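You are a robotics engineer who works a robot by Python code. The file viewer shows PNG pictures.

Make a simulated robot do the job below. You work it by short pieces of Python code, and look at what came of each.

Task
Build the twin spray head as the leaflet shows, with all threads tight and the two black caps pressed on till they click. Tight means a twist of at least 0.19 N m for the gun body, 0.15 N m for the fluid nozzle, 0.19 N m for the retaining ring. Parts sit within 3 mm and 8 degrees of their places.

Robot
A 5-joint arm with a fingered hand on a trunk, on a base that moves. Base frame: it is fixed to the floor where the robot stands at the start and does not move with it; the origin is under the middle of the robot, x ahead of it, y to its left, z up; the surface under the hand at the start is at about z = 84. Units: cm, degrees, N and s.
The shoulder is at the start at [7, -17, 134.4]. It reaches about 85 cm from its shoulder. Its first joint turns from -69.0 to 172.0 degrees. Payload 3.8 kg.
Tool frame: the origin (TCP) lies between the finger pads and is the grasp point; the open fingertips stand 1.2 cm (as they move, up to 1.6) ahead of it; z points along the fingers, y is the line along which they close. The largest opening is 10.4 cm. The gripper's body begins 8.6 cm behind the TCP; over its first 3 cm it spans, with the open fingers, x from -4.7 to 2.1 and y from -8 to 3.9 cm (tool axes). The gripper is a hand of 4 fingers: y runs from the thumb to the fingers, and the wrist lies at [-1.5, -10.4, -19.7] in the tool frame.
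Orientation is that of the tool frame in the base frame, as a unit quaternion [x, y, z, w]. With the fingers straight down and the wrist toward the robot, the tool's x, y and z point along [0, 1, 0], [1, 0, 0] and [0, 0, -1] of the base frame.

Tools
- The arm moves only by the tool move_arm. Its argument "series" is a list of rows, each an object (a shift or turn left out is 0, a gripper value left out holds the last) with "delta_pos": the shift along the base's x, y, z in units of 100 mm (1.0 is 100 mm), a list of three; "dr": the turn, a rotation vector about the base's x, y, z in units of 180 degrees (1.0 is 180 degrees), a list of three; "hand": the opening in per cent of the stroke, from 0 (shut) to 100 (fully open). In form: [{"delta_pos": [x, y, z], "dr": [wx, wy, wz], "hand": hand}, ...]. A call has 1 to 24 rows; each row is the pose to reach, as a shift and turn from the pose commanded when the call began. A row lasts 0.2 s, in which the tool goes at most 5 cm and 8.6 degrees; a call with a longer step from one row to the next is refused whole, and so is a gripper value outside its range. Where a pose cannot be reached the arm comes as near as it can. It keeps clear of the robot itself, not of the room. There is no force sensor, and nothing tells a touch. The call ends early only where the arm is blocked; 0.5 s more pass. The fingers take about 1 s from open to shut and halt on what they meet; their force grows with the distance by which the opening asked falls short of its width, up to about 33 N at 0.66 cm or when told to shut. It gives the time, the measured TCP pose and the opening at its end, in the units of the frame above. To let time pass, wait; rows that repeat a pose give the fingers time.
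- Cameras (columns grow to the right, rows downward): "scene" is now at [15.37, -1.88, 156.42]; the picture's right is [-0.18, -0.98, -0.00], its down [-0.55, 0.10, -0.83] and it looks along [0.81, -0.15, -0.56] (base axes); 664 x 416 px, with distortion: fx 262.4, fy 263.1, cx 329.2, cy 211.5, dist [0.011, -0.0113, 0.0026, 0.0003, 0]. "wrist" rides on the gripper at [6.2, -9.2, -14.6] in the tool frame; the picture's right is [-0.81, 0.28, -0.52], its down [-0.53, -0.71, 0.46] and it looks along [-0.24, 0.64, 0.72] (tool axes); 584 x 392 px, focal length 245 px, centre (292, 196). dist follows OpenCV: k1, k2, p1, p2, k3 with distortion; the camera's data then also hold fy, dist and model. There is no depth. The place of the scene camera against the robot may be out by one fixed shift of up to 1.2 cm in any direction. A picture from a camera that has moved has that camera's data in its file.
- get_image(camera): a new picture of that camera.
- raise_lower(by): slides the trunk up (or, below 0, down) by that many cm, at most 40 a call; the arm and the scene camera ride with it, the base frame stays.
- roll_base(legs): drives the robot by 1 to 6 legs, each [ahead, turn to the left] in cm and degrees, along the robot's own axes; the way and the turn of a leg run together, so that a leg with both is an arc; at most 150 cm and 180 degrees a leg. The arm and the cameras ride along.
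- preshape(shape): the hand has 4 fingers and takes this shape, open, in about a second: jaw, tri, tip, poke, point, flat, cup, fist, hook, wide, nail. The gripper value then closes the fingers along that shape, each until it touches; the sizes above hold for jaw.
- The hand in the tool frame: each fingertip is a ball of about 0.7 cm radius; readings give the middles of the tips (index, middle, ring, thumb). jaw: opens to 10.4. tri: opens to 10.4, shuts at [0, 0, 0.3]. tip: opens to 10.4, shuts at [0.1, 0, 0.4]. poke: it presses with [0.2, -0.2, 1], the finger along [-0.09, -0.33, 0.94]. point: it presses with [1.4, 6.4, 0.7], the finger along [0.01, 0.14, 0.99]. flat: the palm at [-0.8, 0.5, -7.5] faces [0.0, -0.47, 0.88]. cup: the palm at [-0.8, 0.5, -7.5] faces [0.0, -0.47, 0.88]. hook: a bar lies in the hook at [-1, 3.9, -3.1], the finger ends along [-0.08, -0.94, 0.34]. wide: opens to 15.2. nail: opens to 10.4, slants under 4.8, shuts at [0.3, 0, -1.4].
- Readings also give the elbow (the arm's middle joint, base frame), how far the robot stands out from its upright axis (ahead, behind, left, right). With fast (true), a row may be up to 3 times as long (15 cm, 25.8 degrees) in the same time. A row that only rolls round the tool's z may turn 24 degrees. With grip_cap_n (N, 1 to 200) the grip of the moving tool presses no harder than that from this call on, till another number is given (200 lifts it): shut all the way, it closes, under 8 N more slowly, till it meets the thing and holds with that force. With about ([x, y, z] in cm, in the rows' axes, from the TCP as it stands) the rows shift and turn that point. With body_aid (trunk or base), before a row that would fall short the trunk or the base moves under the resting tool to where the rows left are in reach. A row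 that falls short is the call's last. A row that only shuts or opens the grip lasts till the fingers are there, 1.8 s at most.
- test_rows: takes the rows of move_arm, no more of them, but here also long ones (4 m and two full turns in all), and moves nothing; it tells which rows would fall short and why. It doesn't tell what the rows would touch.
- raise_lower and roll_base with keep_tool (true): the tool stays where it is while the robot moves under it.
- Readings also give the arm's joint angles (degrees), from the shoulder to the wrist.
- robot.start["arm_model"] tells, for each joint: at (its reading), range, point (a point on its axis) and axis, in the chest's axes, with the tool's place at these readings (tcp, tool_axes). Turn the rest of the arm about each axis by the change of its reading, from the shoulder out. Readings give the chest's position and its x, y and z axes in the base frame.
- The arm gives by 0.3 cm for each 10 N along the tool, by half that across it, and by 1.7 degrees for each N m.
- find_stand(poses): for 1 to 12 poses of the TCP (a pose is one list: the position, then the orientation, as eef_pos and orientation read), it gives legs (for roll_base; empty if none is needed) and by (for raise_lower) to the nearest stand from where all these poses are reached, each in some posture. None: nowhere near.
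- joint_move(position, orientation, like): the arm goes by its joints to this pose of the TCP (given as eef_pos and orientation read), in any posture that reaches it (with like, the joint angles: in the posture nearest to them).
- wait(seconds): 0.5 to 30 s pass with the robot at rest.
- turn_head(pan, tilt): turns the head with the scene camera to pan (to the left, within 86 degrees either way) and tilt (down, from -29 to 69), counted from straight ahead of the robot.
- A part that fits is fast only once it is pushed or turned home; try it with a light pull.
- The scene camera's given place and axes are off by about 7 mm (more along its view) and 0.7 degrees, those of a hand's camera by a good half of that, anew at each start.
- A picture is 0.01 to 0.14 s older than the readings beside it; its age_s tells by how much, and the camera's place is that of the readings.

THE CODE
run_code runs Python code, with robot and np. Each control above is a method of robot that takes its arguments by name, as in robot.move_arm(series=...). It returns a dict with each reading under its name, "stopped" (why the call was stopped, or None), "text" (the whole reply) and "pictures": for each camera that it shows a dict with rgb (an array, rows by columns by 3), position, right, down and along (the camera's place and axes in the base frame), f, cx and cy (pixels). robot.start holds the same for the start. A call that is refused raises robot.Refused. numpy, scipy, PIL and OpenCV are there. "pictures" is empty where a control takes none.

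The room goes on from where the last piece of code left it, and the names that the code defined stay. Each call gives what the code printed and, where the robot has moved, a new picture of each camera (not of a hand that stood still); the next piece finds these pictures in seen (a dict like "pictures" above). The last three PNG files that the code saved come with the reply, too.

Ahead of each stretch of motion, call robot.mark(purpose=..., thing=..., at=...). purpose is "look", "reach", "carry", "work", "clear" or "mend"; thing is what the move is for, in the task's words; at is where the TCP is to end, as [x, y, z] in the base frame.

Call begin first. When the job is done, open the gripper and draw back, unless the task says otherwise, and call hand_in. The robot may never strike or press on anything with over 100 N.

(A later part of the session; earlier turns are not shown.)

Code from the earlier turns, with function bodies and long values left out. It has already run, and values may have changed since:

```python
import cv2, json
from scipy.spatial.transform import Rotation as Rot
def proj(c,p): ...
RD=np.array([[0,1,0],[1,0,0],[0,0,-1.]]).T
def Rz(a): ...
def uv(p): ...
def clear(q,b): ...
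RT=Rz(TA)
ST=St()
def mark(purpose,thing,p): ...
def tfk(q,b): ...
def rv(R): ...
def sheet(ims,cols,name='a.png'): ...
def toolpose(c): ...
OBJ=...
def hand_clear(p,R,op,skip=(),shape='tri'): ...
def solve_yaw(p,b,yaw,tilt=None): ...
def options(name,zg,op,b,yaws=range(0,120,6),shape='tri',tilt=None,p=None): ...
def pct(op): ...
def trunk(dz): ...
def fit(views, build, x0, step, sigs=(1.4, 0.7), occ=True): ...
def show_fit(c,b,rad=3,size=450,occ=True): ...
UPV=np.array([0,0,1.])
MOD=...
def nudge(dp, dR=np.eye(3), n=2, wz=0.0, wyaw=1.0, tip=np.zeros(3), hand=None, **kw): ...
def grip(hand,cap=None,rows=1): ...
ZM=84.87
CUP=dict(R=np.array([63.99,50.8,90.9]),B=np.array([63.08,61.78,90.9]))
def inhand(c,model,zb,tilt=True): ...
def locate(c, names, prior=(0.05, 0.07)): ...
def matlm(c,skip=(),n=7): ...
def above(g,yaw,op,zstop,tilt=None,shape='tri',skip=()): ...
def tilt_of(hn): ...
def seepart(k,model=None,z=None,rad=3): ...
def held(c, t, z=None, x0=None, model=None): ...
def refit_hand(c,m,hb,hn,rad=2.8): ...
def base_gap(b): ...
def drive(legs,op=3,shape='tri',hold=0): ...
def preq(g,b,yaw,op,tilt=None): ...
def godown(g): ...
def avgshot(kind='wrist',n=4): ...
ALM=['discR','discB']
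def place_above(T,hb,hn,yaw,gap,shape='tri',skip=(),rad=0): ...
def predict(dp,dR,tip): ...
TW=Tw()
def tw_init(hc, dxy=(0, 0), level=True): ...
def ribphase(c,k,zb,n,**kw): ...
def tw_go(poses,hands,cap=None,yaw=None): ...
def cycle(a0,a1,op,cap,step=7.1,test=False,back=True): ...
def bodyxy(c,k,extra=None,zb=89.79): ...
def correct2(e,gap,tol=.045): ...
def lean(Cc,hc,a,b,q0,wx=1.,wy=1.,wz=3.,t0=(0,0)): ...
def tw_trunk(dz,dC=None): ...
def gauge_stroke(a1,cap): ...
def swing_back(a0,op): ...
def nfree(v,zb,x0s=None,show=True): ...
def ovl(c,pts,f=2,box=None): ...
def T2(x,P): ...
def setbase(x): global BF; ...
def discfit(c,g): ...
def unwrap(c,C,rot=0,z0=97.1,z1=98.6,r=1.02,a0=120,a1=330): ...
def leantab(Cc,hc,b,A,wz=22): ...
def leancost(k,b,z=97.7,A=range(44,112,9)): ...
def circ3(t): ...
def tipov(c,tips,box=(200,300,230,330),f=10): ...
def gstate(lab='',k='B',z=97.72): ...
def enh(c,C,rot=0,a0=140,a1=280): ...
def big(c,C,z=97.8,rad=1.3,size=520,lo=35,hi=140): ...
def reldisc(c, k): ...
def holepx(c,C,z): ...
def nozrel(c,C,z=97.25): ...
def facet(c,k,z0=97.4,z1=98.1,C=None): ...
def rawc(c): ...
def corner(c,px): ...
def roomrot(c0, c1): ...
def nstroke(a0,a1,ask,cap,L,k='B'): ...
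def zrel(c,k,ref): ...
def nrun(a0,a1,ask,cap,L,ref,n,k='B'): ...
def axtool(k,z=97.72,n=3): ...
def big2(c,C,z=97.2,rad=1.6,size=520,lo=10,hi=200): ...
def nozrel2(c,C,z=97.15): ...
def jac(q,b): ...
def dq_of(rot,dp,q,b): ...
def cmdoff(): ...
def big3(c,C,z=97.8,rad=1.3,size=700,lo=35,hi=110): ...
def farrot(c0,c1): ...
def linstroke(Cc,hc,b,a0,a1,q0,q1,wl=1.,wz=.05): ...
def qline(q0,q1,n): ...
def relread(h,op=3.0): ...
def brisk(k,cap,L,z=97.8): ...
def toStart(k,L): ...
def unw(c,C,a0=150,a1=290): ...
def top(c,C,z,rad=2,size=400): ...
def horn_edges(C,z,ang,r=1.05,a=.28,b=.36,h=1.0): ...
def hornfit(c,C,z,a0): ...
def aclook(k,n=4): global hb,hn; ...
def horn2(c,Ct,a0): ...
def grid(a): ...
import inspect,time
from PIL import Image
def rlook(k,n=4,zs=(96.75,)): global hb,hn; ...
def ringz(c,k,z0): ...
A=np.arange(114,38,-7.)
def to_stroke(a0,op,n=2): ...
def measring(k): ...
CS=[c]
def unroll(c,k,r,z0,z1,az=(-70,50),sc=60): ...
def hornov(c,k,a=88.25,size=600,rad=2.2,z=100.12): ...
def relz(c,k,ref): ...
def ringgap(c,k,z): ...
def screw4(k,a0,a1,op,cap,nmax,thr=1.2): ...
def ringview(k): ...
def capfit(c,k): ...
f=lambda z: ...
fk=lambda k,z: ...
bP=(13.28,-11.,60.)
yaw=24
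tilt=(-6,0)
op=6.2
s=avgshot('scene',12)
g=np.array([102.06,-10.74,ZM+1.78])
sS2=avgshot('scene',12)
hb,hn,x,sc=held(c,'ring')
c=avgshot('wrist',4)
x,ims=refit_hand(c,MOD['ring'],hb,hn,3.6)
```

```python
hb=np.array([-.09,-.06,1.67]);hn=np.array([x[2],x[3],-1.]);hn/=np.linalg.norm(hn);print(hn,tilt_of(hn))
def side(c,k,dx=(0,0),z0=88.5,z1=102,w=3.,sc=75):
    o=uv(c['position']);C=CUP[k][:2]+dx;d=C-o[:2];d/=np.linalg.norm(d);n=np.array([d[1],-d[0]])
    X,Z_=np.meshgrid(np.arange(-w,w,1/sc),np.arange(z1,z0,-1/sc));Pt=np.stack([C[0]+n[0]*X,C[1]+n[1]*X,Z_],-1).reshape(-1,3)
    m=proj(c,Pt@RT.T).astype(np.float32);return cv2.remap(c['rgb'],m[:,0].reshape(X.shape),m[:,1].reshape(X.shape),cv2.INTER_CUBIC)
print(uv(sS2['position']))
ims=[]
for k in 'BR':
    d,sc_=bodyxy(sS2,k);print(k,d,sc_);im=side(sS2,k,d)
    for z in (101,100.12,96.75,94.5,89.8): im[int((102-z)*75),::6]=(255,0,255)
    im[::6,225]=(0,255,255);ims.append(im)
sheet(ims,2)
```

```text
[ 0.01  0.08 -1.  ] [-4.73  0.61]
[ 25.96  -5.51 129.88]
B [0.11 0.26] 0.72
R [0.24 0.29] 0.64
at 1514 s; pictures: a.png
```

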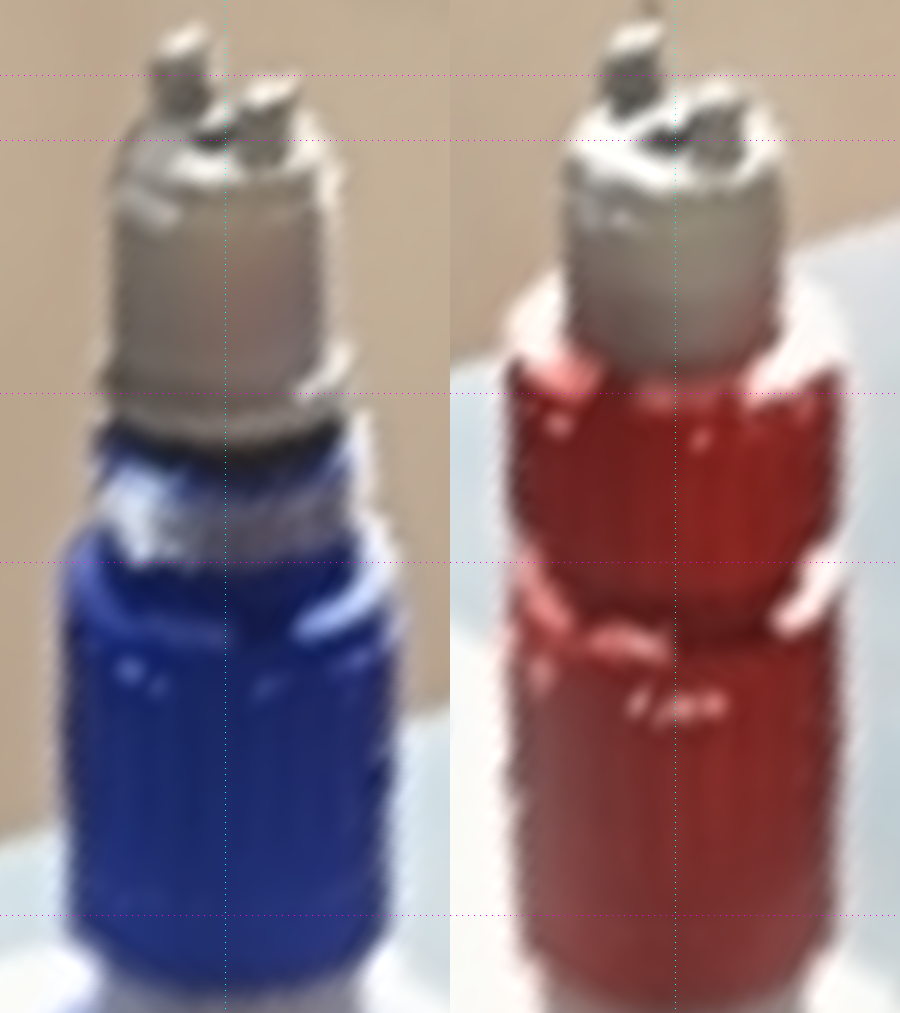

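```python
T=np.r_[CUP['B'][:2],95.77];op=3.7
for b in [(13.3,22,91.2,142),(13.3,22,91.8,142),(13.3,21.7,91.5,142)]:
    print(b,'gap %.1f'%base_gap(b),[(y,[(round(z,1),q.round().tolist()) for z,q in solve_yaw(T+[0,0,1.67],b,y,tilt_of(hn))[0]]) for y in (107,111)])
    print(leantab(np.r_[CUP['B'][:2]+[-.1,.07],96.8],np.array([-.1,0,.4]),np.array(b),np.arange(114,38,-7.),13)[:,1:4].T.round(2))
print('R stand was',TW.b,TW.C-np.r_[CUP['R'][:2],0])
```

```text
(13.3, 22, 91.2, 142) gap 1.8 [(107, [(np.float64(141.0), [-50.0, 87.0, 81.0, 20.0, 75.0])]), (111, [(np.float64(140.5), [-51.0, 88.0, 80.0, 24.0, 74.0])])]
[[-0.51 -0.62 -0.5  -0.15  0.36  0.53  0.04 -0.01  0.17 -0.65 -0.92]
 [-8.66 -5.74 -2.99 -0.61  0.86 -0.43 -1.12 -0.02 -0.03  1.    5.25]
 [ 0.35  0.26  0.16  0.04 -0.1  -0.22 -0.12 -0.    0.02 -0.05  0.02]]
(13.3, 22, 91.8, 142) gap 1.7 [(107, [(np.float64(141.4), [-50.0, 86.0, 81.0, 20.0, 75.0])]), (111, [(np.float64(140.9), [-51.0, 87.0, 79.0, 24.0, 73.0])])]
[[-0.28 -0.33 -0.14  0.3   0.96  0.87 -0.11 -0.52 -0.68 -1.17 -1.63]
 [-6.89 -3.89 -1.02  1.58  3.48 -3.33 -3.9  -2.09 -0.45  1.14  4.48]
 [ 0.25  0.15  0.04 -0.08 -0.25 -0.5  -0.28 -0.16 -0.09 -0.1  -0.09]]
(13.3, 21.7, 91.5, 142) gap 1.8 [(107, [(np.float64(141.0), [-50.0, 87.0, 81.0, 20.0, 76.0])]), (111, [(np.float64(140.4), [-50.0, 88.0, 80.0, 24.0, 74.0])])]
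[[-0.55 -0.67 -0.54 -0.2   0.29  0.48  0.04  0.01  0.14 -0.69 -0.95]
 [-8.85 -5.92 -3.17 -0.79  0.69 -0.32 -0.96  0.04 -0.04  1.13  5.39]
 [ 0.36  0.27  0.17  0.06 -0.08 -0.2  -0.1   0.    0.02 -0.05  0.02]]
R stand was [ 13.15  10.96  91.18 141.97] [-0.1   0.07 96.8 ]
at 1514 s; pictures: none, as the robot has not moved
```

```python
drive([[0,88.6-ST.b[2]]],op,hold=1.7)
dv=22.0-ST.b[1];du=13.35-ST.b[0];hm=np.degrees(np.arctan2(dv,du));turn=2*(hm-ST.b[2]);print(hm,turn)
turn=float(np.clip(turn,90.9-ST.b[2],91.7-ST.b[2]))
drive([[dv,turn]],op,hold=1.7)
print(leantab(np.r_[CUP['B'][:2]+[-.1,.07],96.8],np.array([-.1,0,.4]),np.r_[ST.b[:3],142],np.arange(114,38,-7.),13)[:,1:4].T.round(2))
place_above(T,hb,hn,109,5.9,rad=2.3)
c,e,ims=rlook('B');sheet(ims,2);cB0=c
```

```text
drive: arm 18.0 base 0.8 hand 32.2 [ 13.22 -11.36  88.6  148.12]
   landed [ 13.3  -11.33  88.39 148.18] None
89.91851714781933 3.0539847919428382
drive: arm 25.6 base 1.7 hand 26.6 [ 13.35  22.    91.45 148.18]
   landed [ 13.26  22.41  91.61 148.09] None
[[-0.19 -0.22 -0.01  0.46  1.17  0.71 -0.19 -0.69 -0.94 -1.37 -1.86]
 [-6.05 -3.02 -0.08  2.63  4.78 -6.14 -5.2  -3.06 -0.99  0.93  3.96]
 [ 0.21  0.11  0.   -0.13 -0.29 -0.51 -0.32 -0.21 -0.13 -0.12 -0.12]]
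trunk 141.4 [-50.51  86.2   80.09  21.88  73.32] arm clear 11.7
t 1522.3 p [ 65.77  58.87 103.31] yaw 108.9 z-axis [-2.01  4.38] q [-50.4  86.3  79.9  22.   73.4] b [ 13.27  22.21  91.6  147.23] op 3.73 stop None
['discB'] [ 0.05 -0.02 -0.  ] body [-0.    0.01] | free [-0.11 -0.07  0.02  0.09] 1.50 fixed tilt [-0.1  -0.05] 1.50 | err [ 0.2  -0.13  5.92] tilt [0. 0.] yaw 108.8
at 1522 s; pictures: scene, wrist, a.png
```

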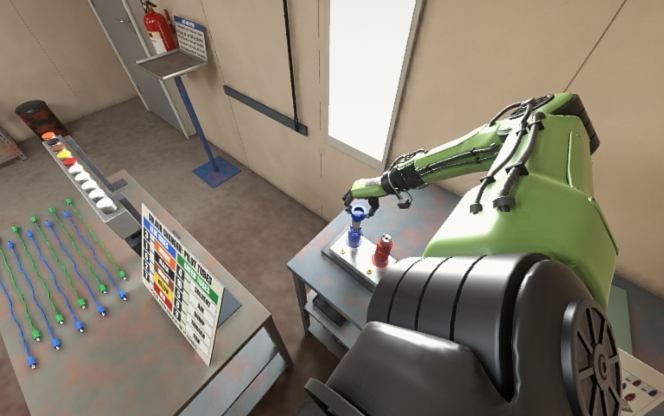

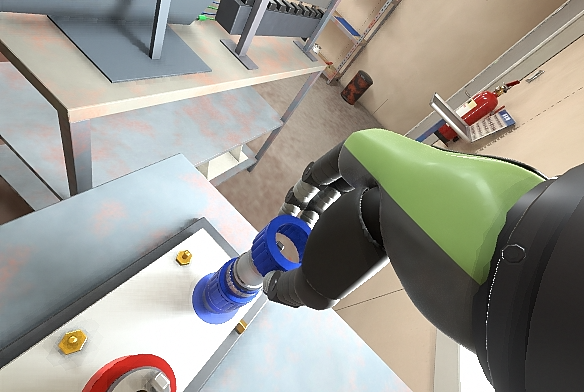

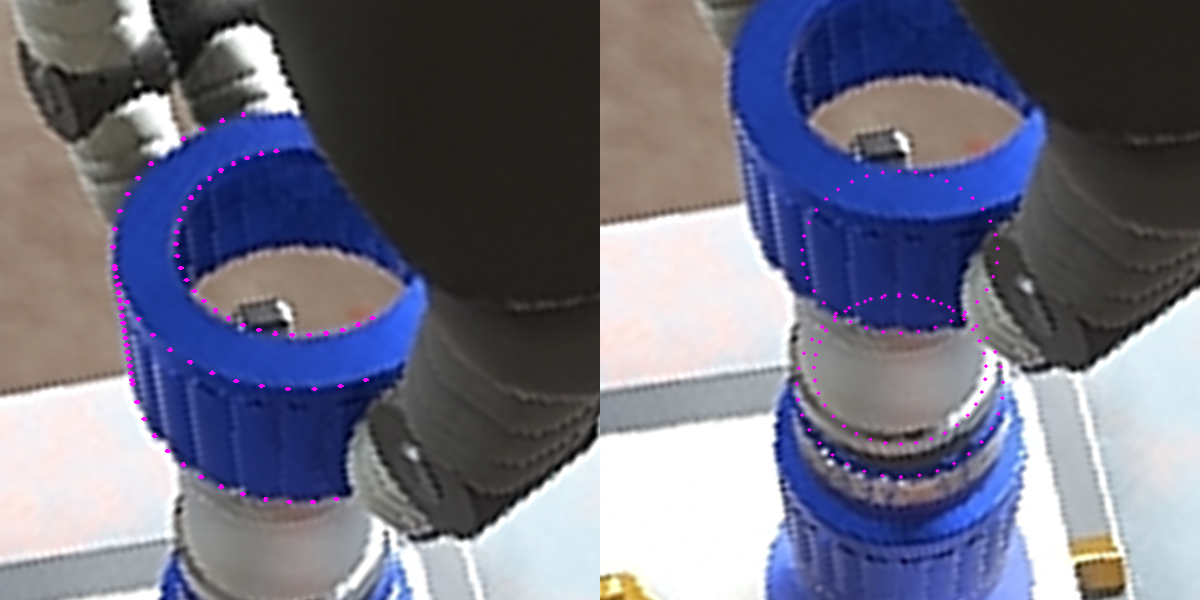

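```python
hb=np.array([-.10,-.06,1.67])
correct2(e,3.1)
c,e,ims=rlook('B');sheet(ims,2)
```

```text
['discB'] [0.05 0.11 0.03] body [ 0.01 -0.01] | free [-0.03 -0.02 -0.04  0.08] 1.65 fixed tilt [-0.1   0.01] 1.47 | err [0.04 0.17 3.05] tilt [-0.1 -0. ] yaw 108.8
at 1524 s; pictures: scene, wrist, a.png
```

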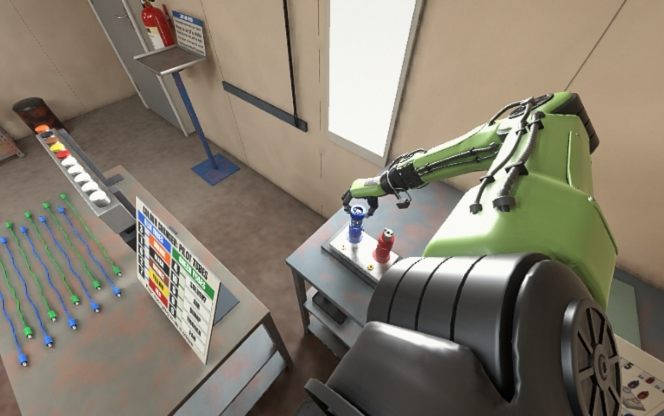

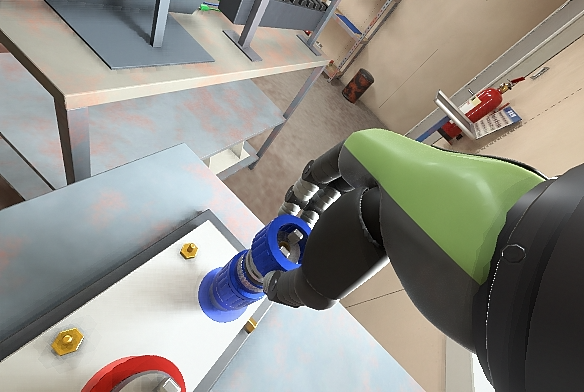

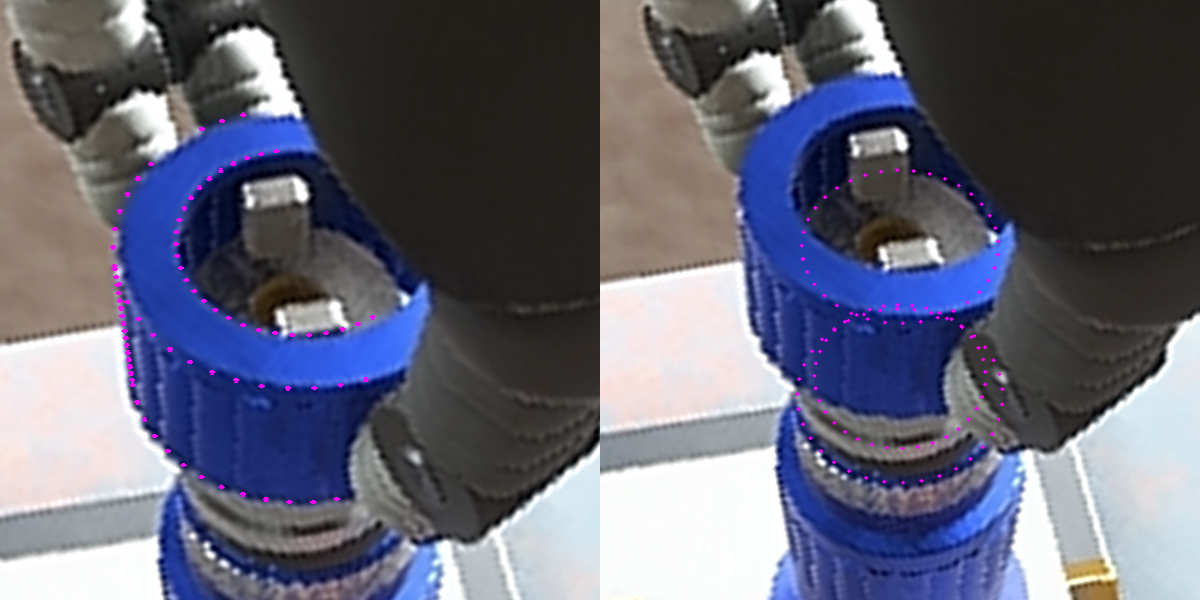

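```python
d,_=nudge(np.array([-.02,-.10,0]),n=1,tip=hb,wz=1,wyaw=.1);print(d)
c,e,ims=rlook('B',8)
f=inhand(c,MOD['ring'],hb[2]);x,s_=fit([c],f,[*hb[:2],-.01,.08],[.04,.04,.02,.02]);p,R=toolpose(c);ax=R@np.array([x[2],x[3],-1]);print(x.round(3),s_,'bottom err',(p+R@np.r_[x[:2],hb[2]]-T).round(2),'top err',(p+R@np.r_[x[:2],hb[2]]+2.4*ax-T).round(2))
sheet([show_fit(c,f(x),3.8,600),ims[1]],2)
```

```text
[-0.02 -0.1  -0.  ]
['discB'] [0.05 0.05 0.02] body [0.01 0.01] | free [-0.03 -0.01 -0.04  0.07] 1.63 fixed tilt [-0.1   0.01] 1.46 | err [-0.04 -0.04  3.01] tilt [-0.   0.1] yaw 109.4
[-0.03 -0.01 -0.04  0.07] 1.6321835930532633 bottom err [-0.09 -0.07  3.01] top err [ 0.03 -0.05  5.42]
at 1525 s; pictures: scene, wrist, a.png
```

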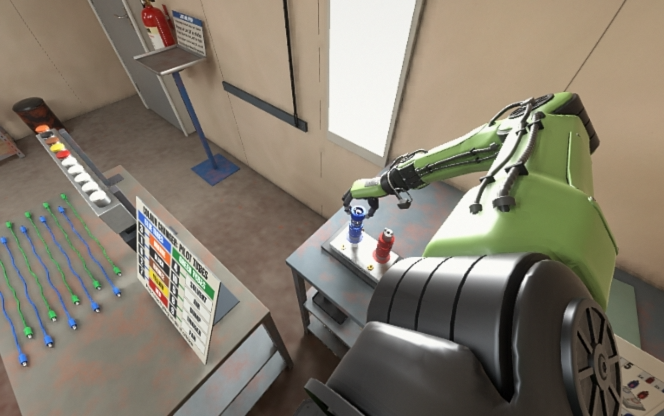

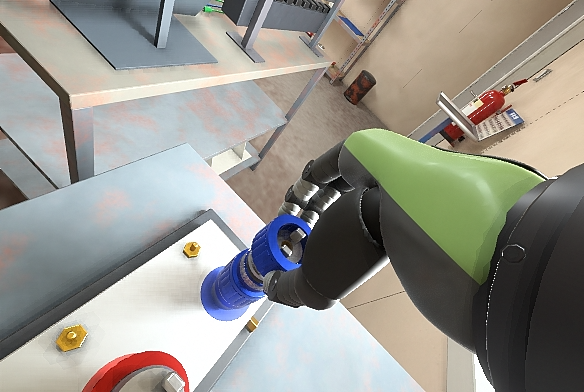

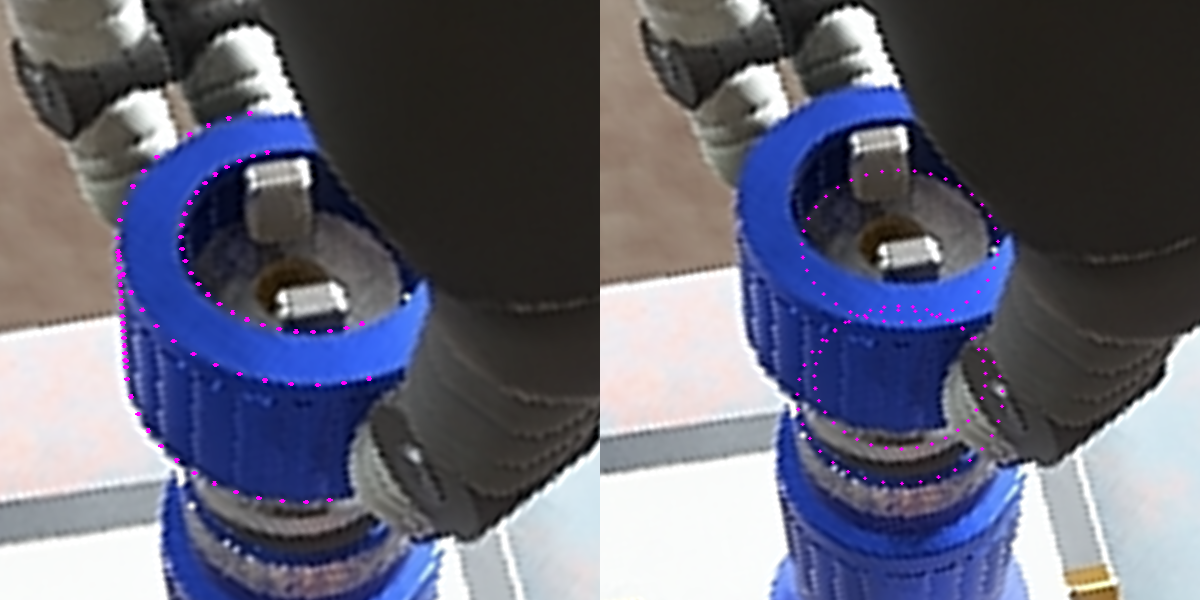

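```python
hb=np.array([x[0],x[1],1.67]);hn=np.array([x[2],x[3],-1.]);hn/=np.linalg.norm(hn);hm_=hb+1.2*hn
a=np.cross(R@hn,UPV);dR=Rot.from_rotvec(a*.85).as_matrix();em=p+R@hm_-T;dp=np.r_[-em[:2]*.6,0];print(np.degrees(a),em,predict(dp,dR,hm_))
d,_=nudge(dp,dR,n=2,tip=hm_);print(d)
def rlook2(k):
    global hb,hn
    c,e,ims=rlook(k,8);f=inhand(c,MOD['ring'],hb[2]);x,s_=fit([c],f,[*hb[:2],-hn[0]/hn[2],-hn[1]/hn[2]],[.04,.04,.02,.02]);p,R=toolpose(c);ax=R@np.array([x[2],x[3],-1]);eb=p+R@np.r_[x[:2],hb[2]]-T
    print(x.round(3),'bottom err',eb.round(2),'top err',(eb+2.4*ax).round(2));return c,eb,eb+2.4*ax,[show_fit(c,f(x),3.8,600),ims[1]]
c,e,et,ims=rlook2('B');sheet(ims,2)
```

```text
[ 0.62 -3.03  0.  ] [-0.03 -0.06  4.21] -0.519059703091239
[ 0.02  0.04 -0.52]
['discB'] [0.04 0.05 0.02] body [0.02 0.01] | free [-0.01 -0.01 -0.05  0.07] 1.58 fixed tilt [-0.02 -0.01] 1.58 | err [-0.01 -0.07  2.54] tilt [0.4 0.1] yaw 109.4
[-0.01 -0.01 -0.05  0.07] bottom err [-0.02 -0.07  2.54] top err [ 0.02 -0.07  4.95]
at 1525 s; pictures: scene, wrist, a.png
```

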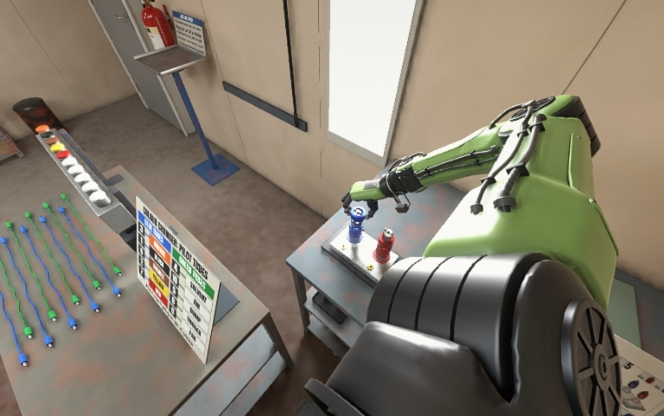

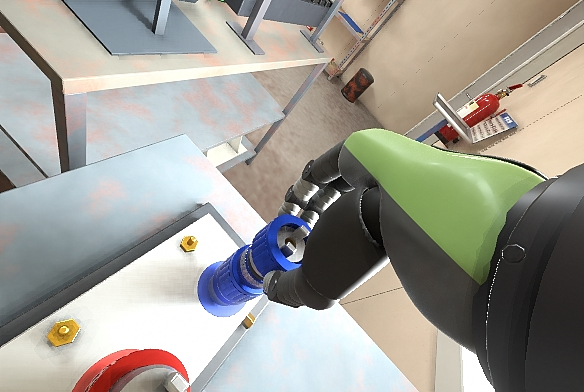

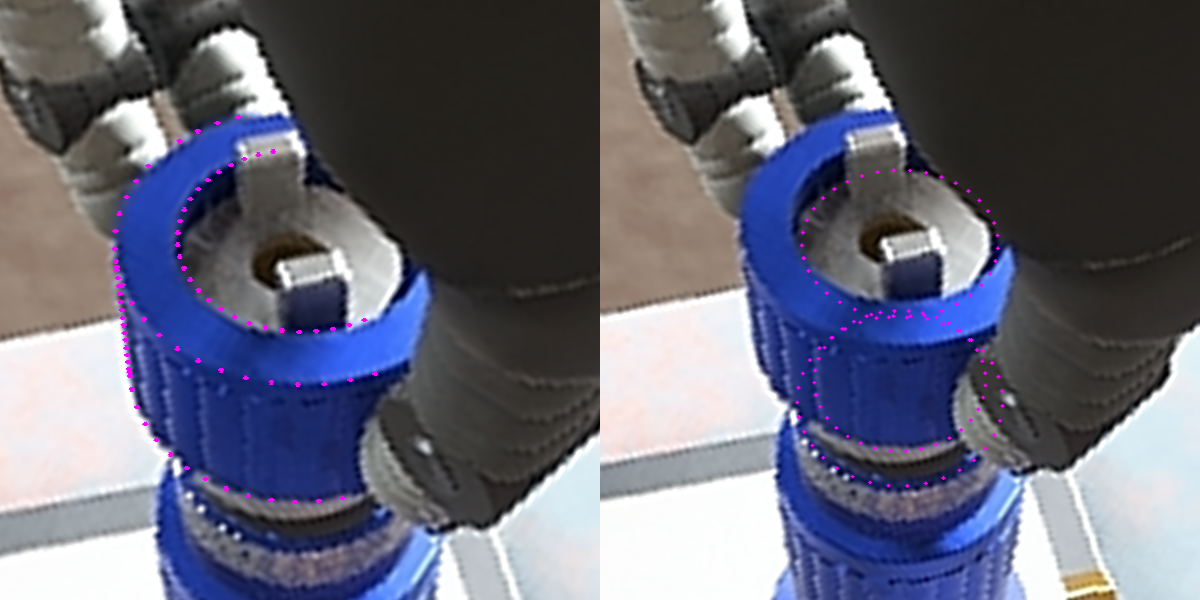

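```python
trunk(.95-e[2]);c,e,et,ims=rlook2('B');print(ringz(c,'B',96.7));sheet(ims,2)
```

```text
['discB'] [0.14 0.05 0.03] body [0.01 0.01] | free [-0.01  0.   -0.06  0.07] 1.32 fixed tilt [-0.03 -0.01] 1.31 | err [-0.01 -0.    0.93] tilt [0.6 0. ] yaw 109.4
[-0.01  0.   -0.06  0.07] bottom err [-0.03 -0.    0.93] top err [ 0.03 -0.01  3.34]
(np.float64(96.707), np.float64(1.27), 'tool-z of bottom 1.66')
at 1526 s; pictures: scene, wrist, a.png
```

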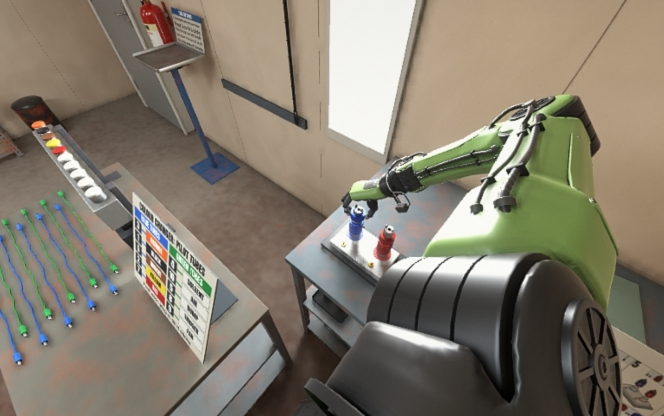

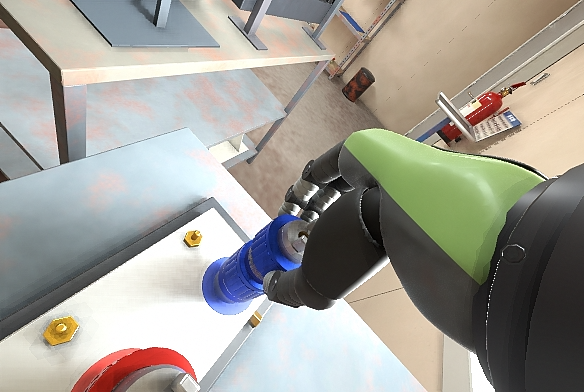

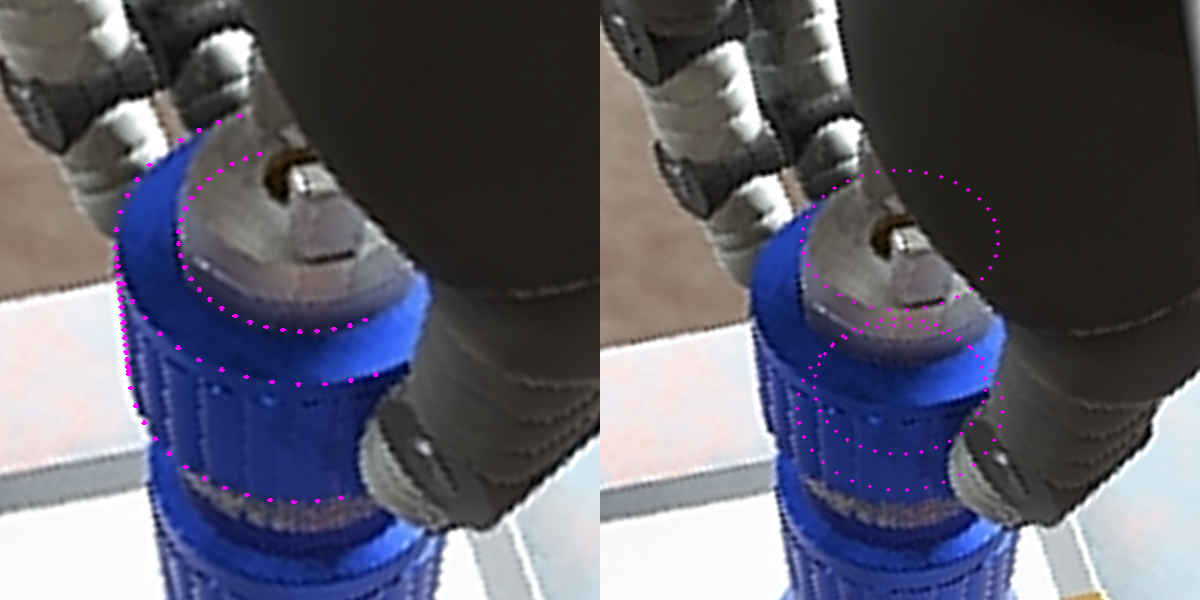

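```python
trunk(-.12-e[2]);c,e,et,ims=rlook2('B');print(ringz(c,'B',95.77));sheet(ims,2)
p,R=toolpose(c);axc=R.T@(np.r_[CUP['B'][:2],96.85]-p);print('axis',axc.round(2))
TW.wz=13;tw_init(axc);TW.hc=np.array([-.1,0,.4]);print(TW.C,TW.b,TW.yaw,np.degrees(rv((Rz(TW.yaw)@RD).T@TW.cur[1])).round(1))
for dz in (.5,.8,1.1,1.4):
    t=leantab(TW.C-[0,0,.1],TW.hc,TW.b+[0,0,0,dz],A,13);print(dz);print(t[:,2:4].T.round(2))
```

```text
['discB'] [0.01 0.06 0.02] body [0.   0.03] | free [-0.06  0.04 -0.05  0.07] 1.22 fixed tilt [-0.06  0.03] 1.22 | err [ 0.01  0.1  -0.12] tilt [0.5 0.1] yaw 109.4
[-0.06  0.04 -0.05  0.07] bottom err [ 0.01  0.11 -0.12] top err [0.04 0.1  2.29]
(np.float64(95.8), np.float64(1.19), 'tool-z of bottom 1.51')
axis [-0.06  0.03  0.47]
[65.67 59.13 96.91] [ 13.27  22.26  91.61 141.76] 109.3762558269963 [-4.3 -2.   0. ]
0.5
[[-7.52 -4.53 -1.69  0.82  2.52 -1.21 -2.94 -1.32 -0.11  0.79  4.65]
 [ 0.28  0.18  0.08 -0.05 -0.21 -0.42 -0.23 -0.1  -0.02 -0.06 -0.01]]
0.8
[[-8.91 -5.95 -3.18 -0.81  0.62 -0.33 -0.79  0.58 -0.07  1.29  5.37]
 [ 0.35  0.26  0.16  0.05 -0.07 -0.17 -0.08  0.05  0.1   0.06  0.13]]
1.1
[[-10.29  -7.32  -4.55  -2.17  -0.53   0.09   0.86   2.52  -1.49   2.14   6.06]
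 [  0.42   0.34   0.26   0.17   0.09   0.05   0.09   0.2    0.17   0.22   0.29]]
1.4
[[-11.65  -8.63  -5.79  -3.25  -1.18   0.42   2.03   4.13  -0.57   2.92   6.7 ]
 [  0.48   0.41   0.35   0.28   0.23   0.21   0.23   0.28   0.36   0.41   0.48]]
at 1527 s; pictures: scene, wrist, a.png
```

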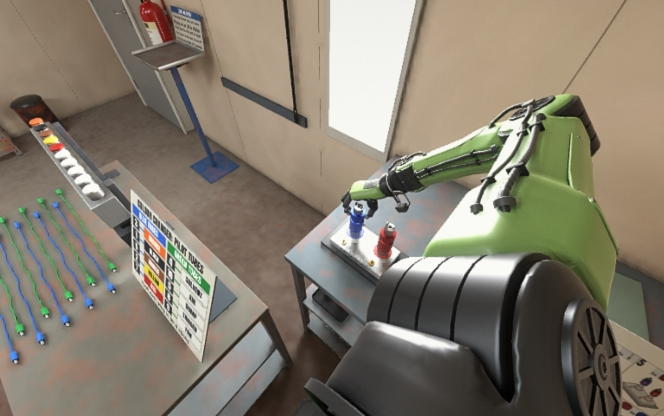

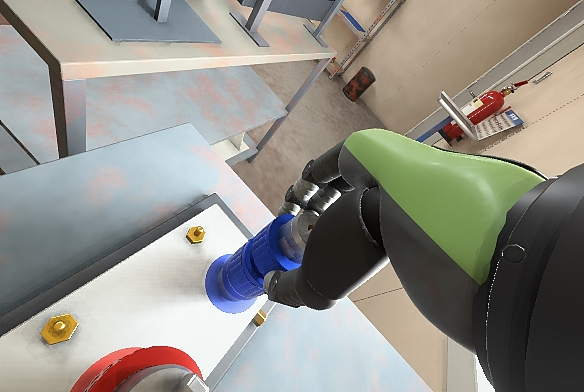

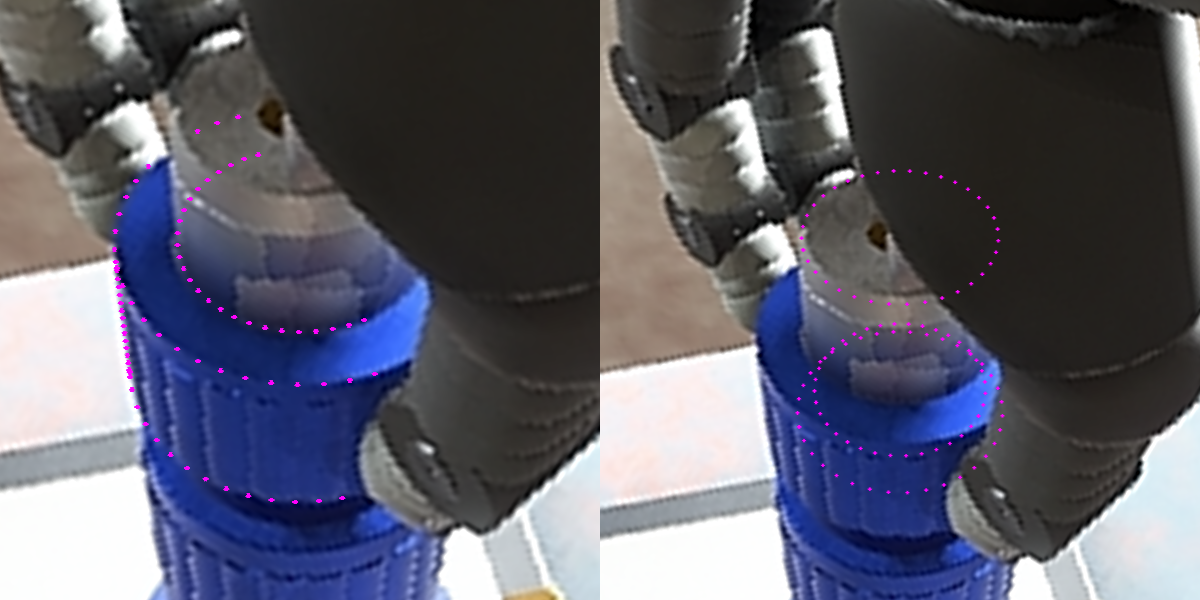

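```python
bt=TW.b+[0,0,0,.75];cl=[]
for a in (110,100,88,75,60,44):
    q=lean(TW.C-[0,0,.1],TW.hc,a,bt,TW.q,2,1,13)[0];p_,R_=tfk(q,bt);cam=p_+R_@[6.2,-9.2,-14.6];cl.append((a,round(hand_clear(p_,R_,6.,['cupB'])[0],1),round(clear(q,bt).min(),1),round(np.linalg.norm(cam-np.r_[CUP['R'][:2],101]),1)))
print(cl);assert min(x[1] for x in cl)>1
mark('work','blue retaining ring',np.r_[CUP['B'][:2],97.2])
F=[]
for a in (105.5,101.5):
    q,t,dz=lean(TW.C,axc,a,TW.b,TW.q,2,2,27,(-4.3,-2));F.append(tfk(q,TW.b));print(t.round(1),round(dz,2))
assert tw_go(F+[F[-1]]*2,[0,0,0,pct(6.0)],7,101.5)
tw_trunk(.75,-.1)
assert to_stroke(110,6.0,2)
RZ=[95.77];c=avgshot('wrist',4);r=locate(c,ALM);print(r[0],r[1].round(2),measring('B')(c),ringgap(c,'B',95.77));CSR=CS;CS=[c]
p,R=toolpose(c);print('axis in tool',(R.T@(np.r_[CUP['B'][:2],96.8]-p)).round(2),'cmd',(TW.cur[1].T@(TW.C-TW.cur[0])).round(2));print(cycle(110,44,6.0,8,test=True))
ringview('B')
```

```text
[(110, np.float64(3.8), np.float64(13.3), np.float64(10.9)), (100, np.float64(3.6), np.float64(13.3), np.float64(11.7)), (88, np.float64(3.6), np.float64(13.2), np.float64(12.6)), (75, np.float64(3.9), np.float64(13.6), np.float64(14.1)), (60, np.float64(4.5), np.float64(14.5), np.float64(15.8)), (44, np.float64(5.3), np.float64(14.7), np.float64(17.0))]
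[-3.6 -0.1] -0.05
[-2.7  1.7] -0.11
step 6.2 axis [[-0.04, 0.0, 0.91], [-0.07, -0.0, 0.68]]
['discR', 'discB'] [-0.05  0.07 -0.    0.06  0.02 -0.09] (np.float64(8.5), np.float64(0.026), np.float64(95.76)) [ 4.32  1.86 93.85]
axis in tool [-0.22 -0.03  0.67] cmd [-0.07 -0.    0.68]
(24, 'every row is in reach')
at 1531 s; pictures: scene, wrist, a.png
```

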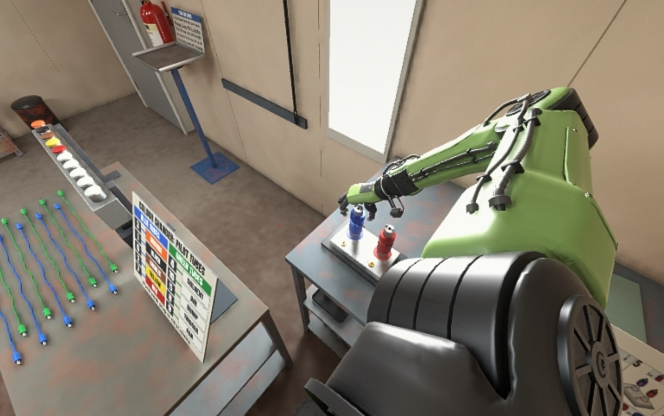

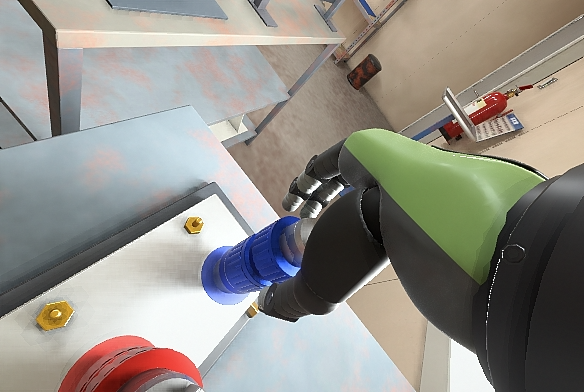

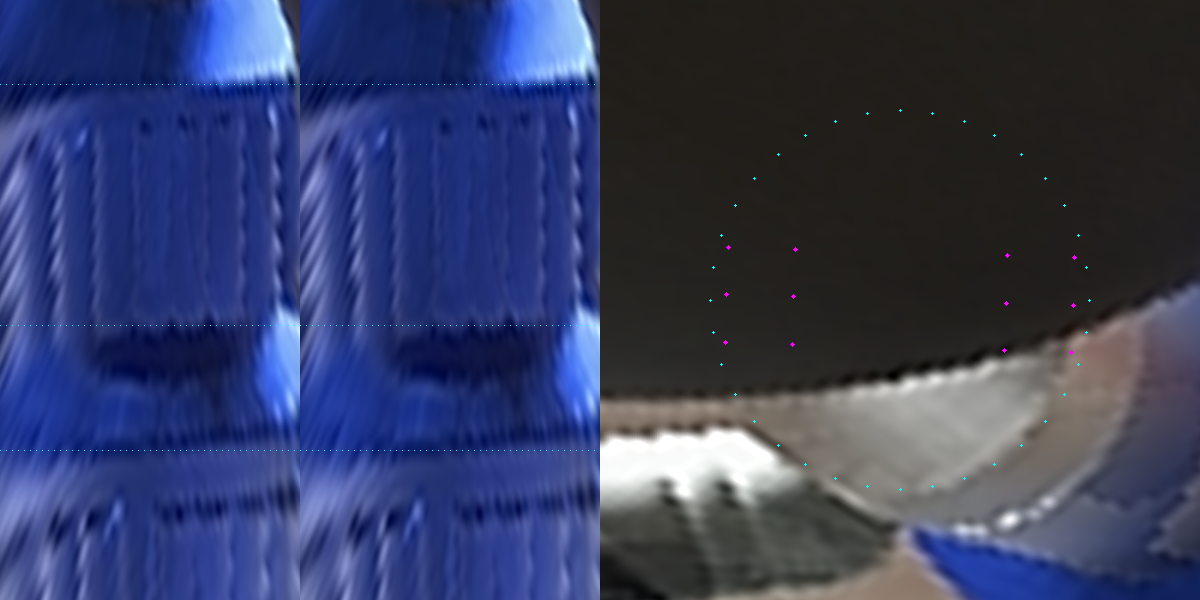

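```python
ALM0=list(ALM);ALM=['discB']
c=CS[0];r=locate(c,ALM);p,R=toolpose(c);d=bodyxy(c,'B')[0];ax=R.T@(np.r_[CUP['B'][:2]+d,96.8]-p);print(r[1].round(2),d,'axis in tool',ax.round(2))
assert abs(ax[0]+.07)<.14 and abs(ax[1])<.14
screw4('B',110,44,6.0,8,8);ringview('B')
```

```text
[ 0.01  0.04  0.01  0.03 -0.01  0.01] [-0.04  0.03] axis in tool [-0.15  0.03  0.68]
1 1537.9 turn mod 15: 2.9 0.032 95.721 [ 4.16  2.04 93.9 ] body 5.0 [0.03 0.05 0.02]
2 1544.9 turn mod 15: 5.5 0.027 95.72 [ 4.22  1.84 93.88] body 4.6 [-0.05  0.02 -0.01]
3 1552.0 turn mod 15: 2.7 0.032 95.747 [ 4.14  1.64 93.94] body 4.9 [-0.07  0.06  0.  ]
4 1559.0 turn mod 15: 5.4 0.03 95.665 [ 4.13  1.82 93.88] body 4.6 [-0.02 -0.04 -0.02]
5 1565.8 turn mod 15: 5.8 0.03 95.634 [ 4.13  1.86 93.86] body 4.5 [-0.12  0.13  0.  ]
6 1573.2 turn mod 15: 4.3 0.034 95.621 [ 4.04  1.52 93.91] body 4.9 [-0.03  0.13  0.01]
7 1580.5 turn mod 15: 4.2 0.028 95.638 [ 4.02  1.8  93.92] body 5.0 [0.07 0.2  0.04]
8 1587.2 turn mod 15: 2.9 0.03 95.591 [ 4.    1.46 93.91] body 5.1 [-0.    0.04  0.01]
at 1587 s; pictures: scene, wrist, a.png
```

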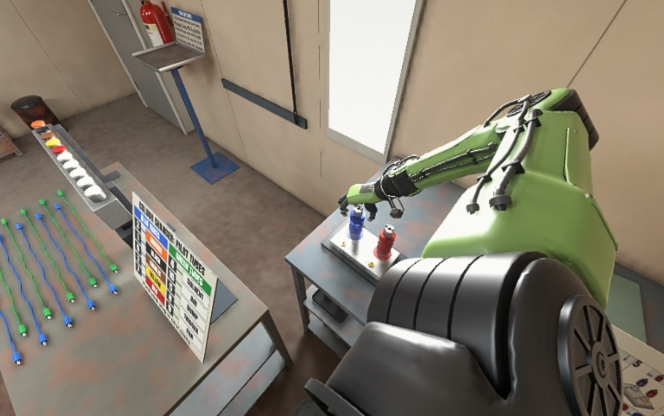

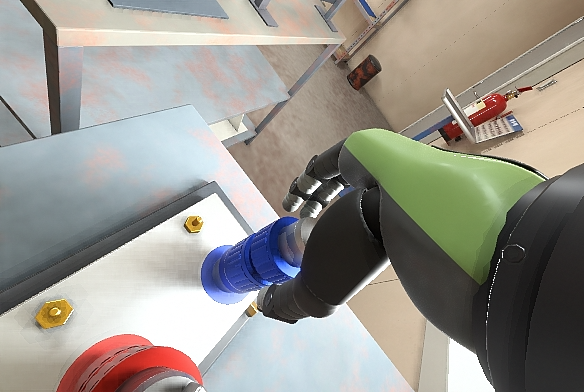

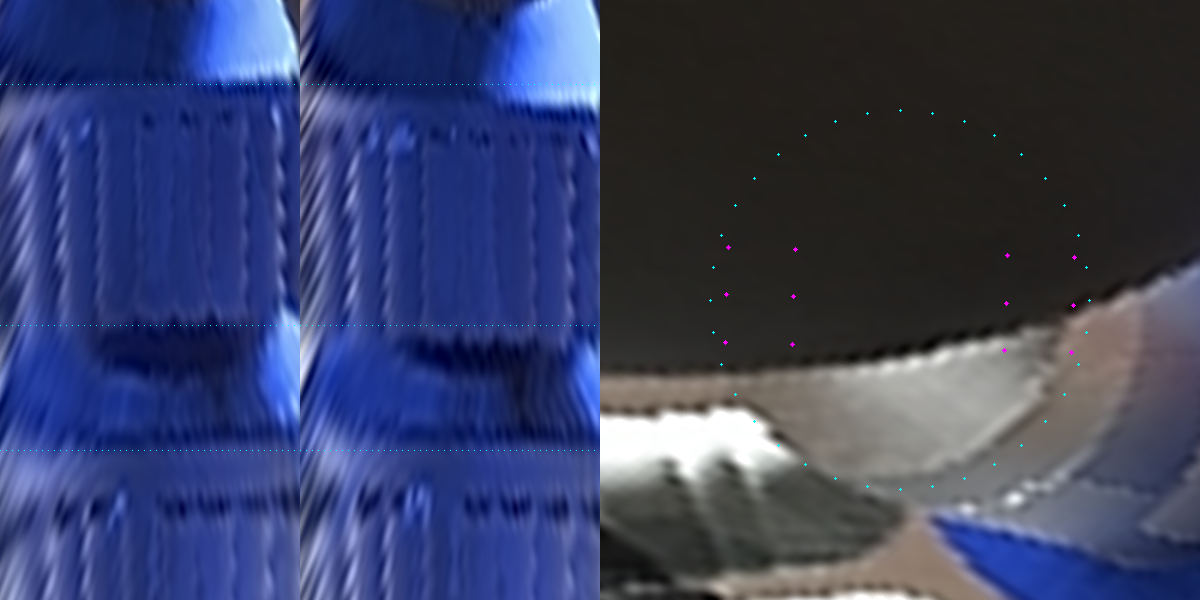

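```python
screw4('B',110,44,6.0,8,10);ringview('B')
```

```text
9 1594.6 turn mod 15: 5.5 0.039 95.532 [ 3.96  1.51 93.9 ] body 4.8 [-0.01  0.04  0.01]
10 1601.6 turn mod 15: 6.5 0.031 95.527 [ 4.07  1.64 93.86] body 3.6 [ 0.01 -0.    0.  ]
11 1608.6 turn mod 15: 3.5 0.027 95.514 [ 4.01  1.84 93.88] body 3.7 [0.1  0.1  0.04]
12 1615.6 turn mod 15: 4.0 0.034 95.527 [ 3.93  1.43 93.93] body 4.5 [0.01 0.12 0.02]
13 1622.5 turn mod 15: 5.3 0.034 95.479 [ 3.92  1.51 93.91] body 3.9 [0.08 0.09 0.04]
14 1629.6 turn mod 15: 0.1 0.032 95.354 [ 3.81  1.28 93.87] body 4.6 [0.04 0.06 0.03]
at 1630 s; pictures: scene, wrist, a.png
```

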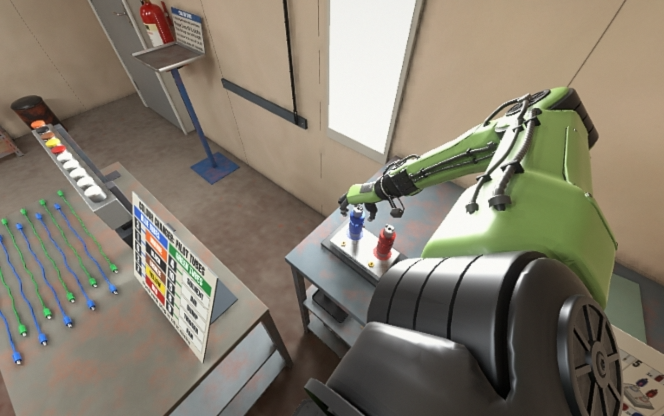

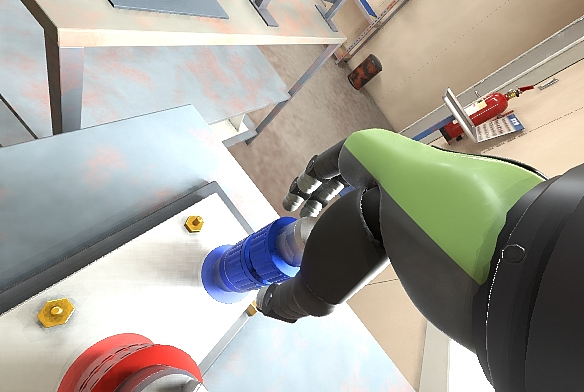

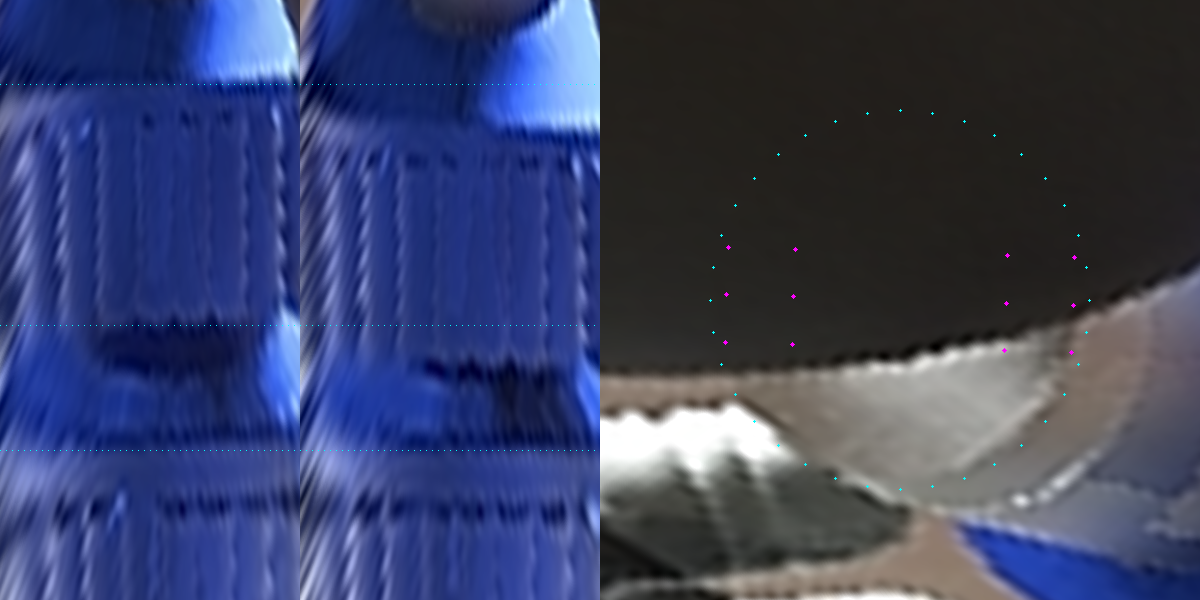

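```python
def screw5(k,a0,a1,op,cap,nmax):
    ph=measring(k)(CS[-1])[0]
    for i in range(nmax):
        g,h=gauge_stroke(a1,cap);drag=ST.tips[3,0];swing_back(a0,op)
        time.sleep(.45);c=avgshot('wrist',4);r=locate(c,ALM);CS.append(c);m=measring(k)(c);d=(ph-m[0]+7.5)%15-7.5;ph=m[0]
        print('  ',len(CS)-1,ST.r['time_s'],'turn mod 15: %.1f'%d,m[1],m[2],ringgap(c,k,m[2]),'body',ribphase(c,k,89.79,24)[0],r[1][:3].round(2))
        if drag<-.2: break
screw5('B',110,44,6.0,8,4);ringview('B')
```

```text
give [-0.27 -0.19 -0.16] shift [-0.03 -0.05 -0.02] op 3.79 tips x [ 0.91 -0.93 -0.16] q5 0.8
   15 1637.2 turn mod 15: 2.4 0.035 95.401 [ 3.83  1.32 93.9 ] body 4.5 [0.11 0.13 0.04]
give [-0.03 -0.24 -0.1 ] shift [ 0.06 -0.09 -0.08] op 3.75 tips x [ 0.89 -0.83 -0.07] q5 0.2
   16 1644.6 turn mod 15: 5.1 0.031 95.343 [ 3.88  1.44 93.85] body 4.5 [-0.01  0.03  0.01]
give [-0.07 -0.25  0.28] shift [ 0.    0.07 -0.05] op 3.62 tips x [ 1.01 -0.92  0.01] q5 -0.7
   17 1652.9 turn mod 15: 6.2 0.038 95.333 [ 3.75  1.37 93.91] body 4.4 [ 0.   -0.03 -0.01]
give [-0.11 -0.31  0.14] shift [0.1  0.05 0.01] op 3.72 tips x [ 0.93 -0.81 -0.11] q5 -0.3
   18 1660.9 turn mod 15: -0.1 0.038 95.405 [ 3.76  1.26 93.96] body 4.7 [ 0.01 -0.01 -0.  ]
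at 1661 s; pictures: scene, wrist, a.png
```

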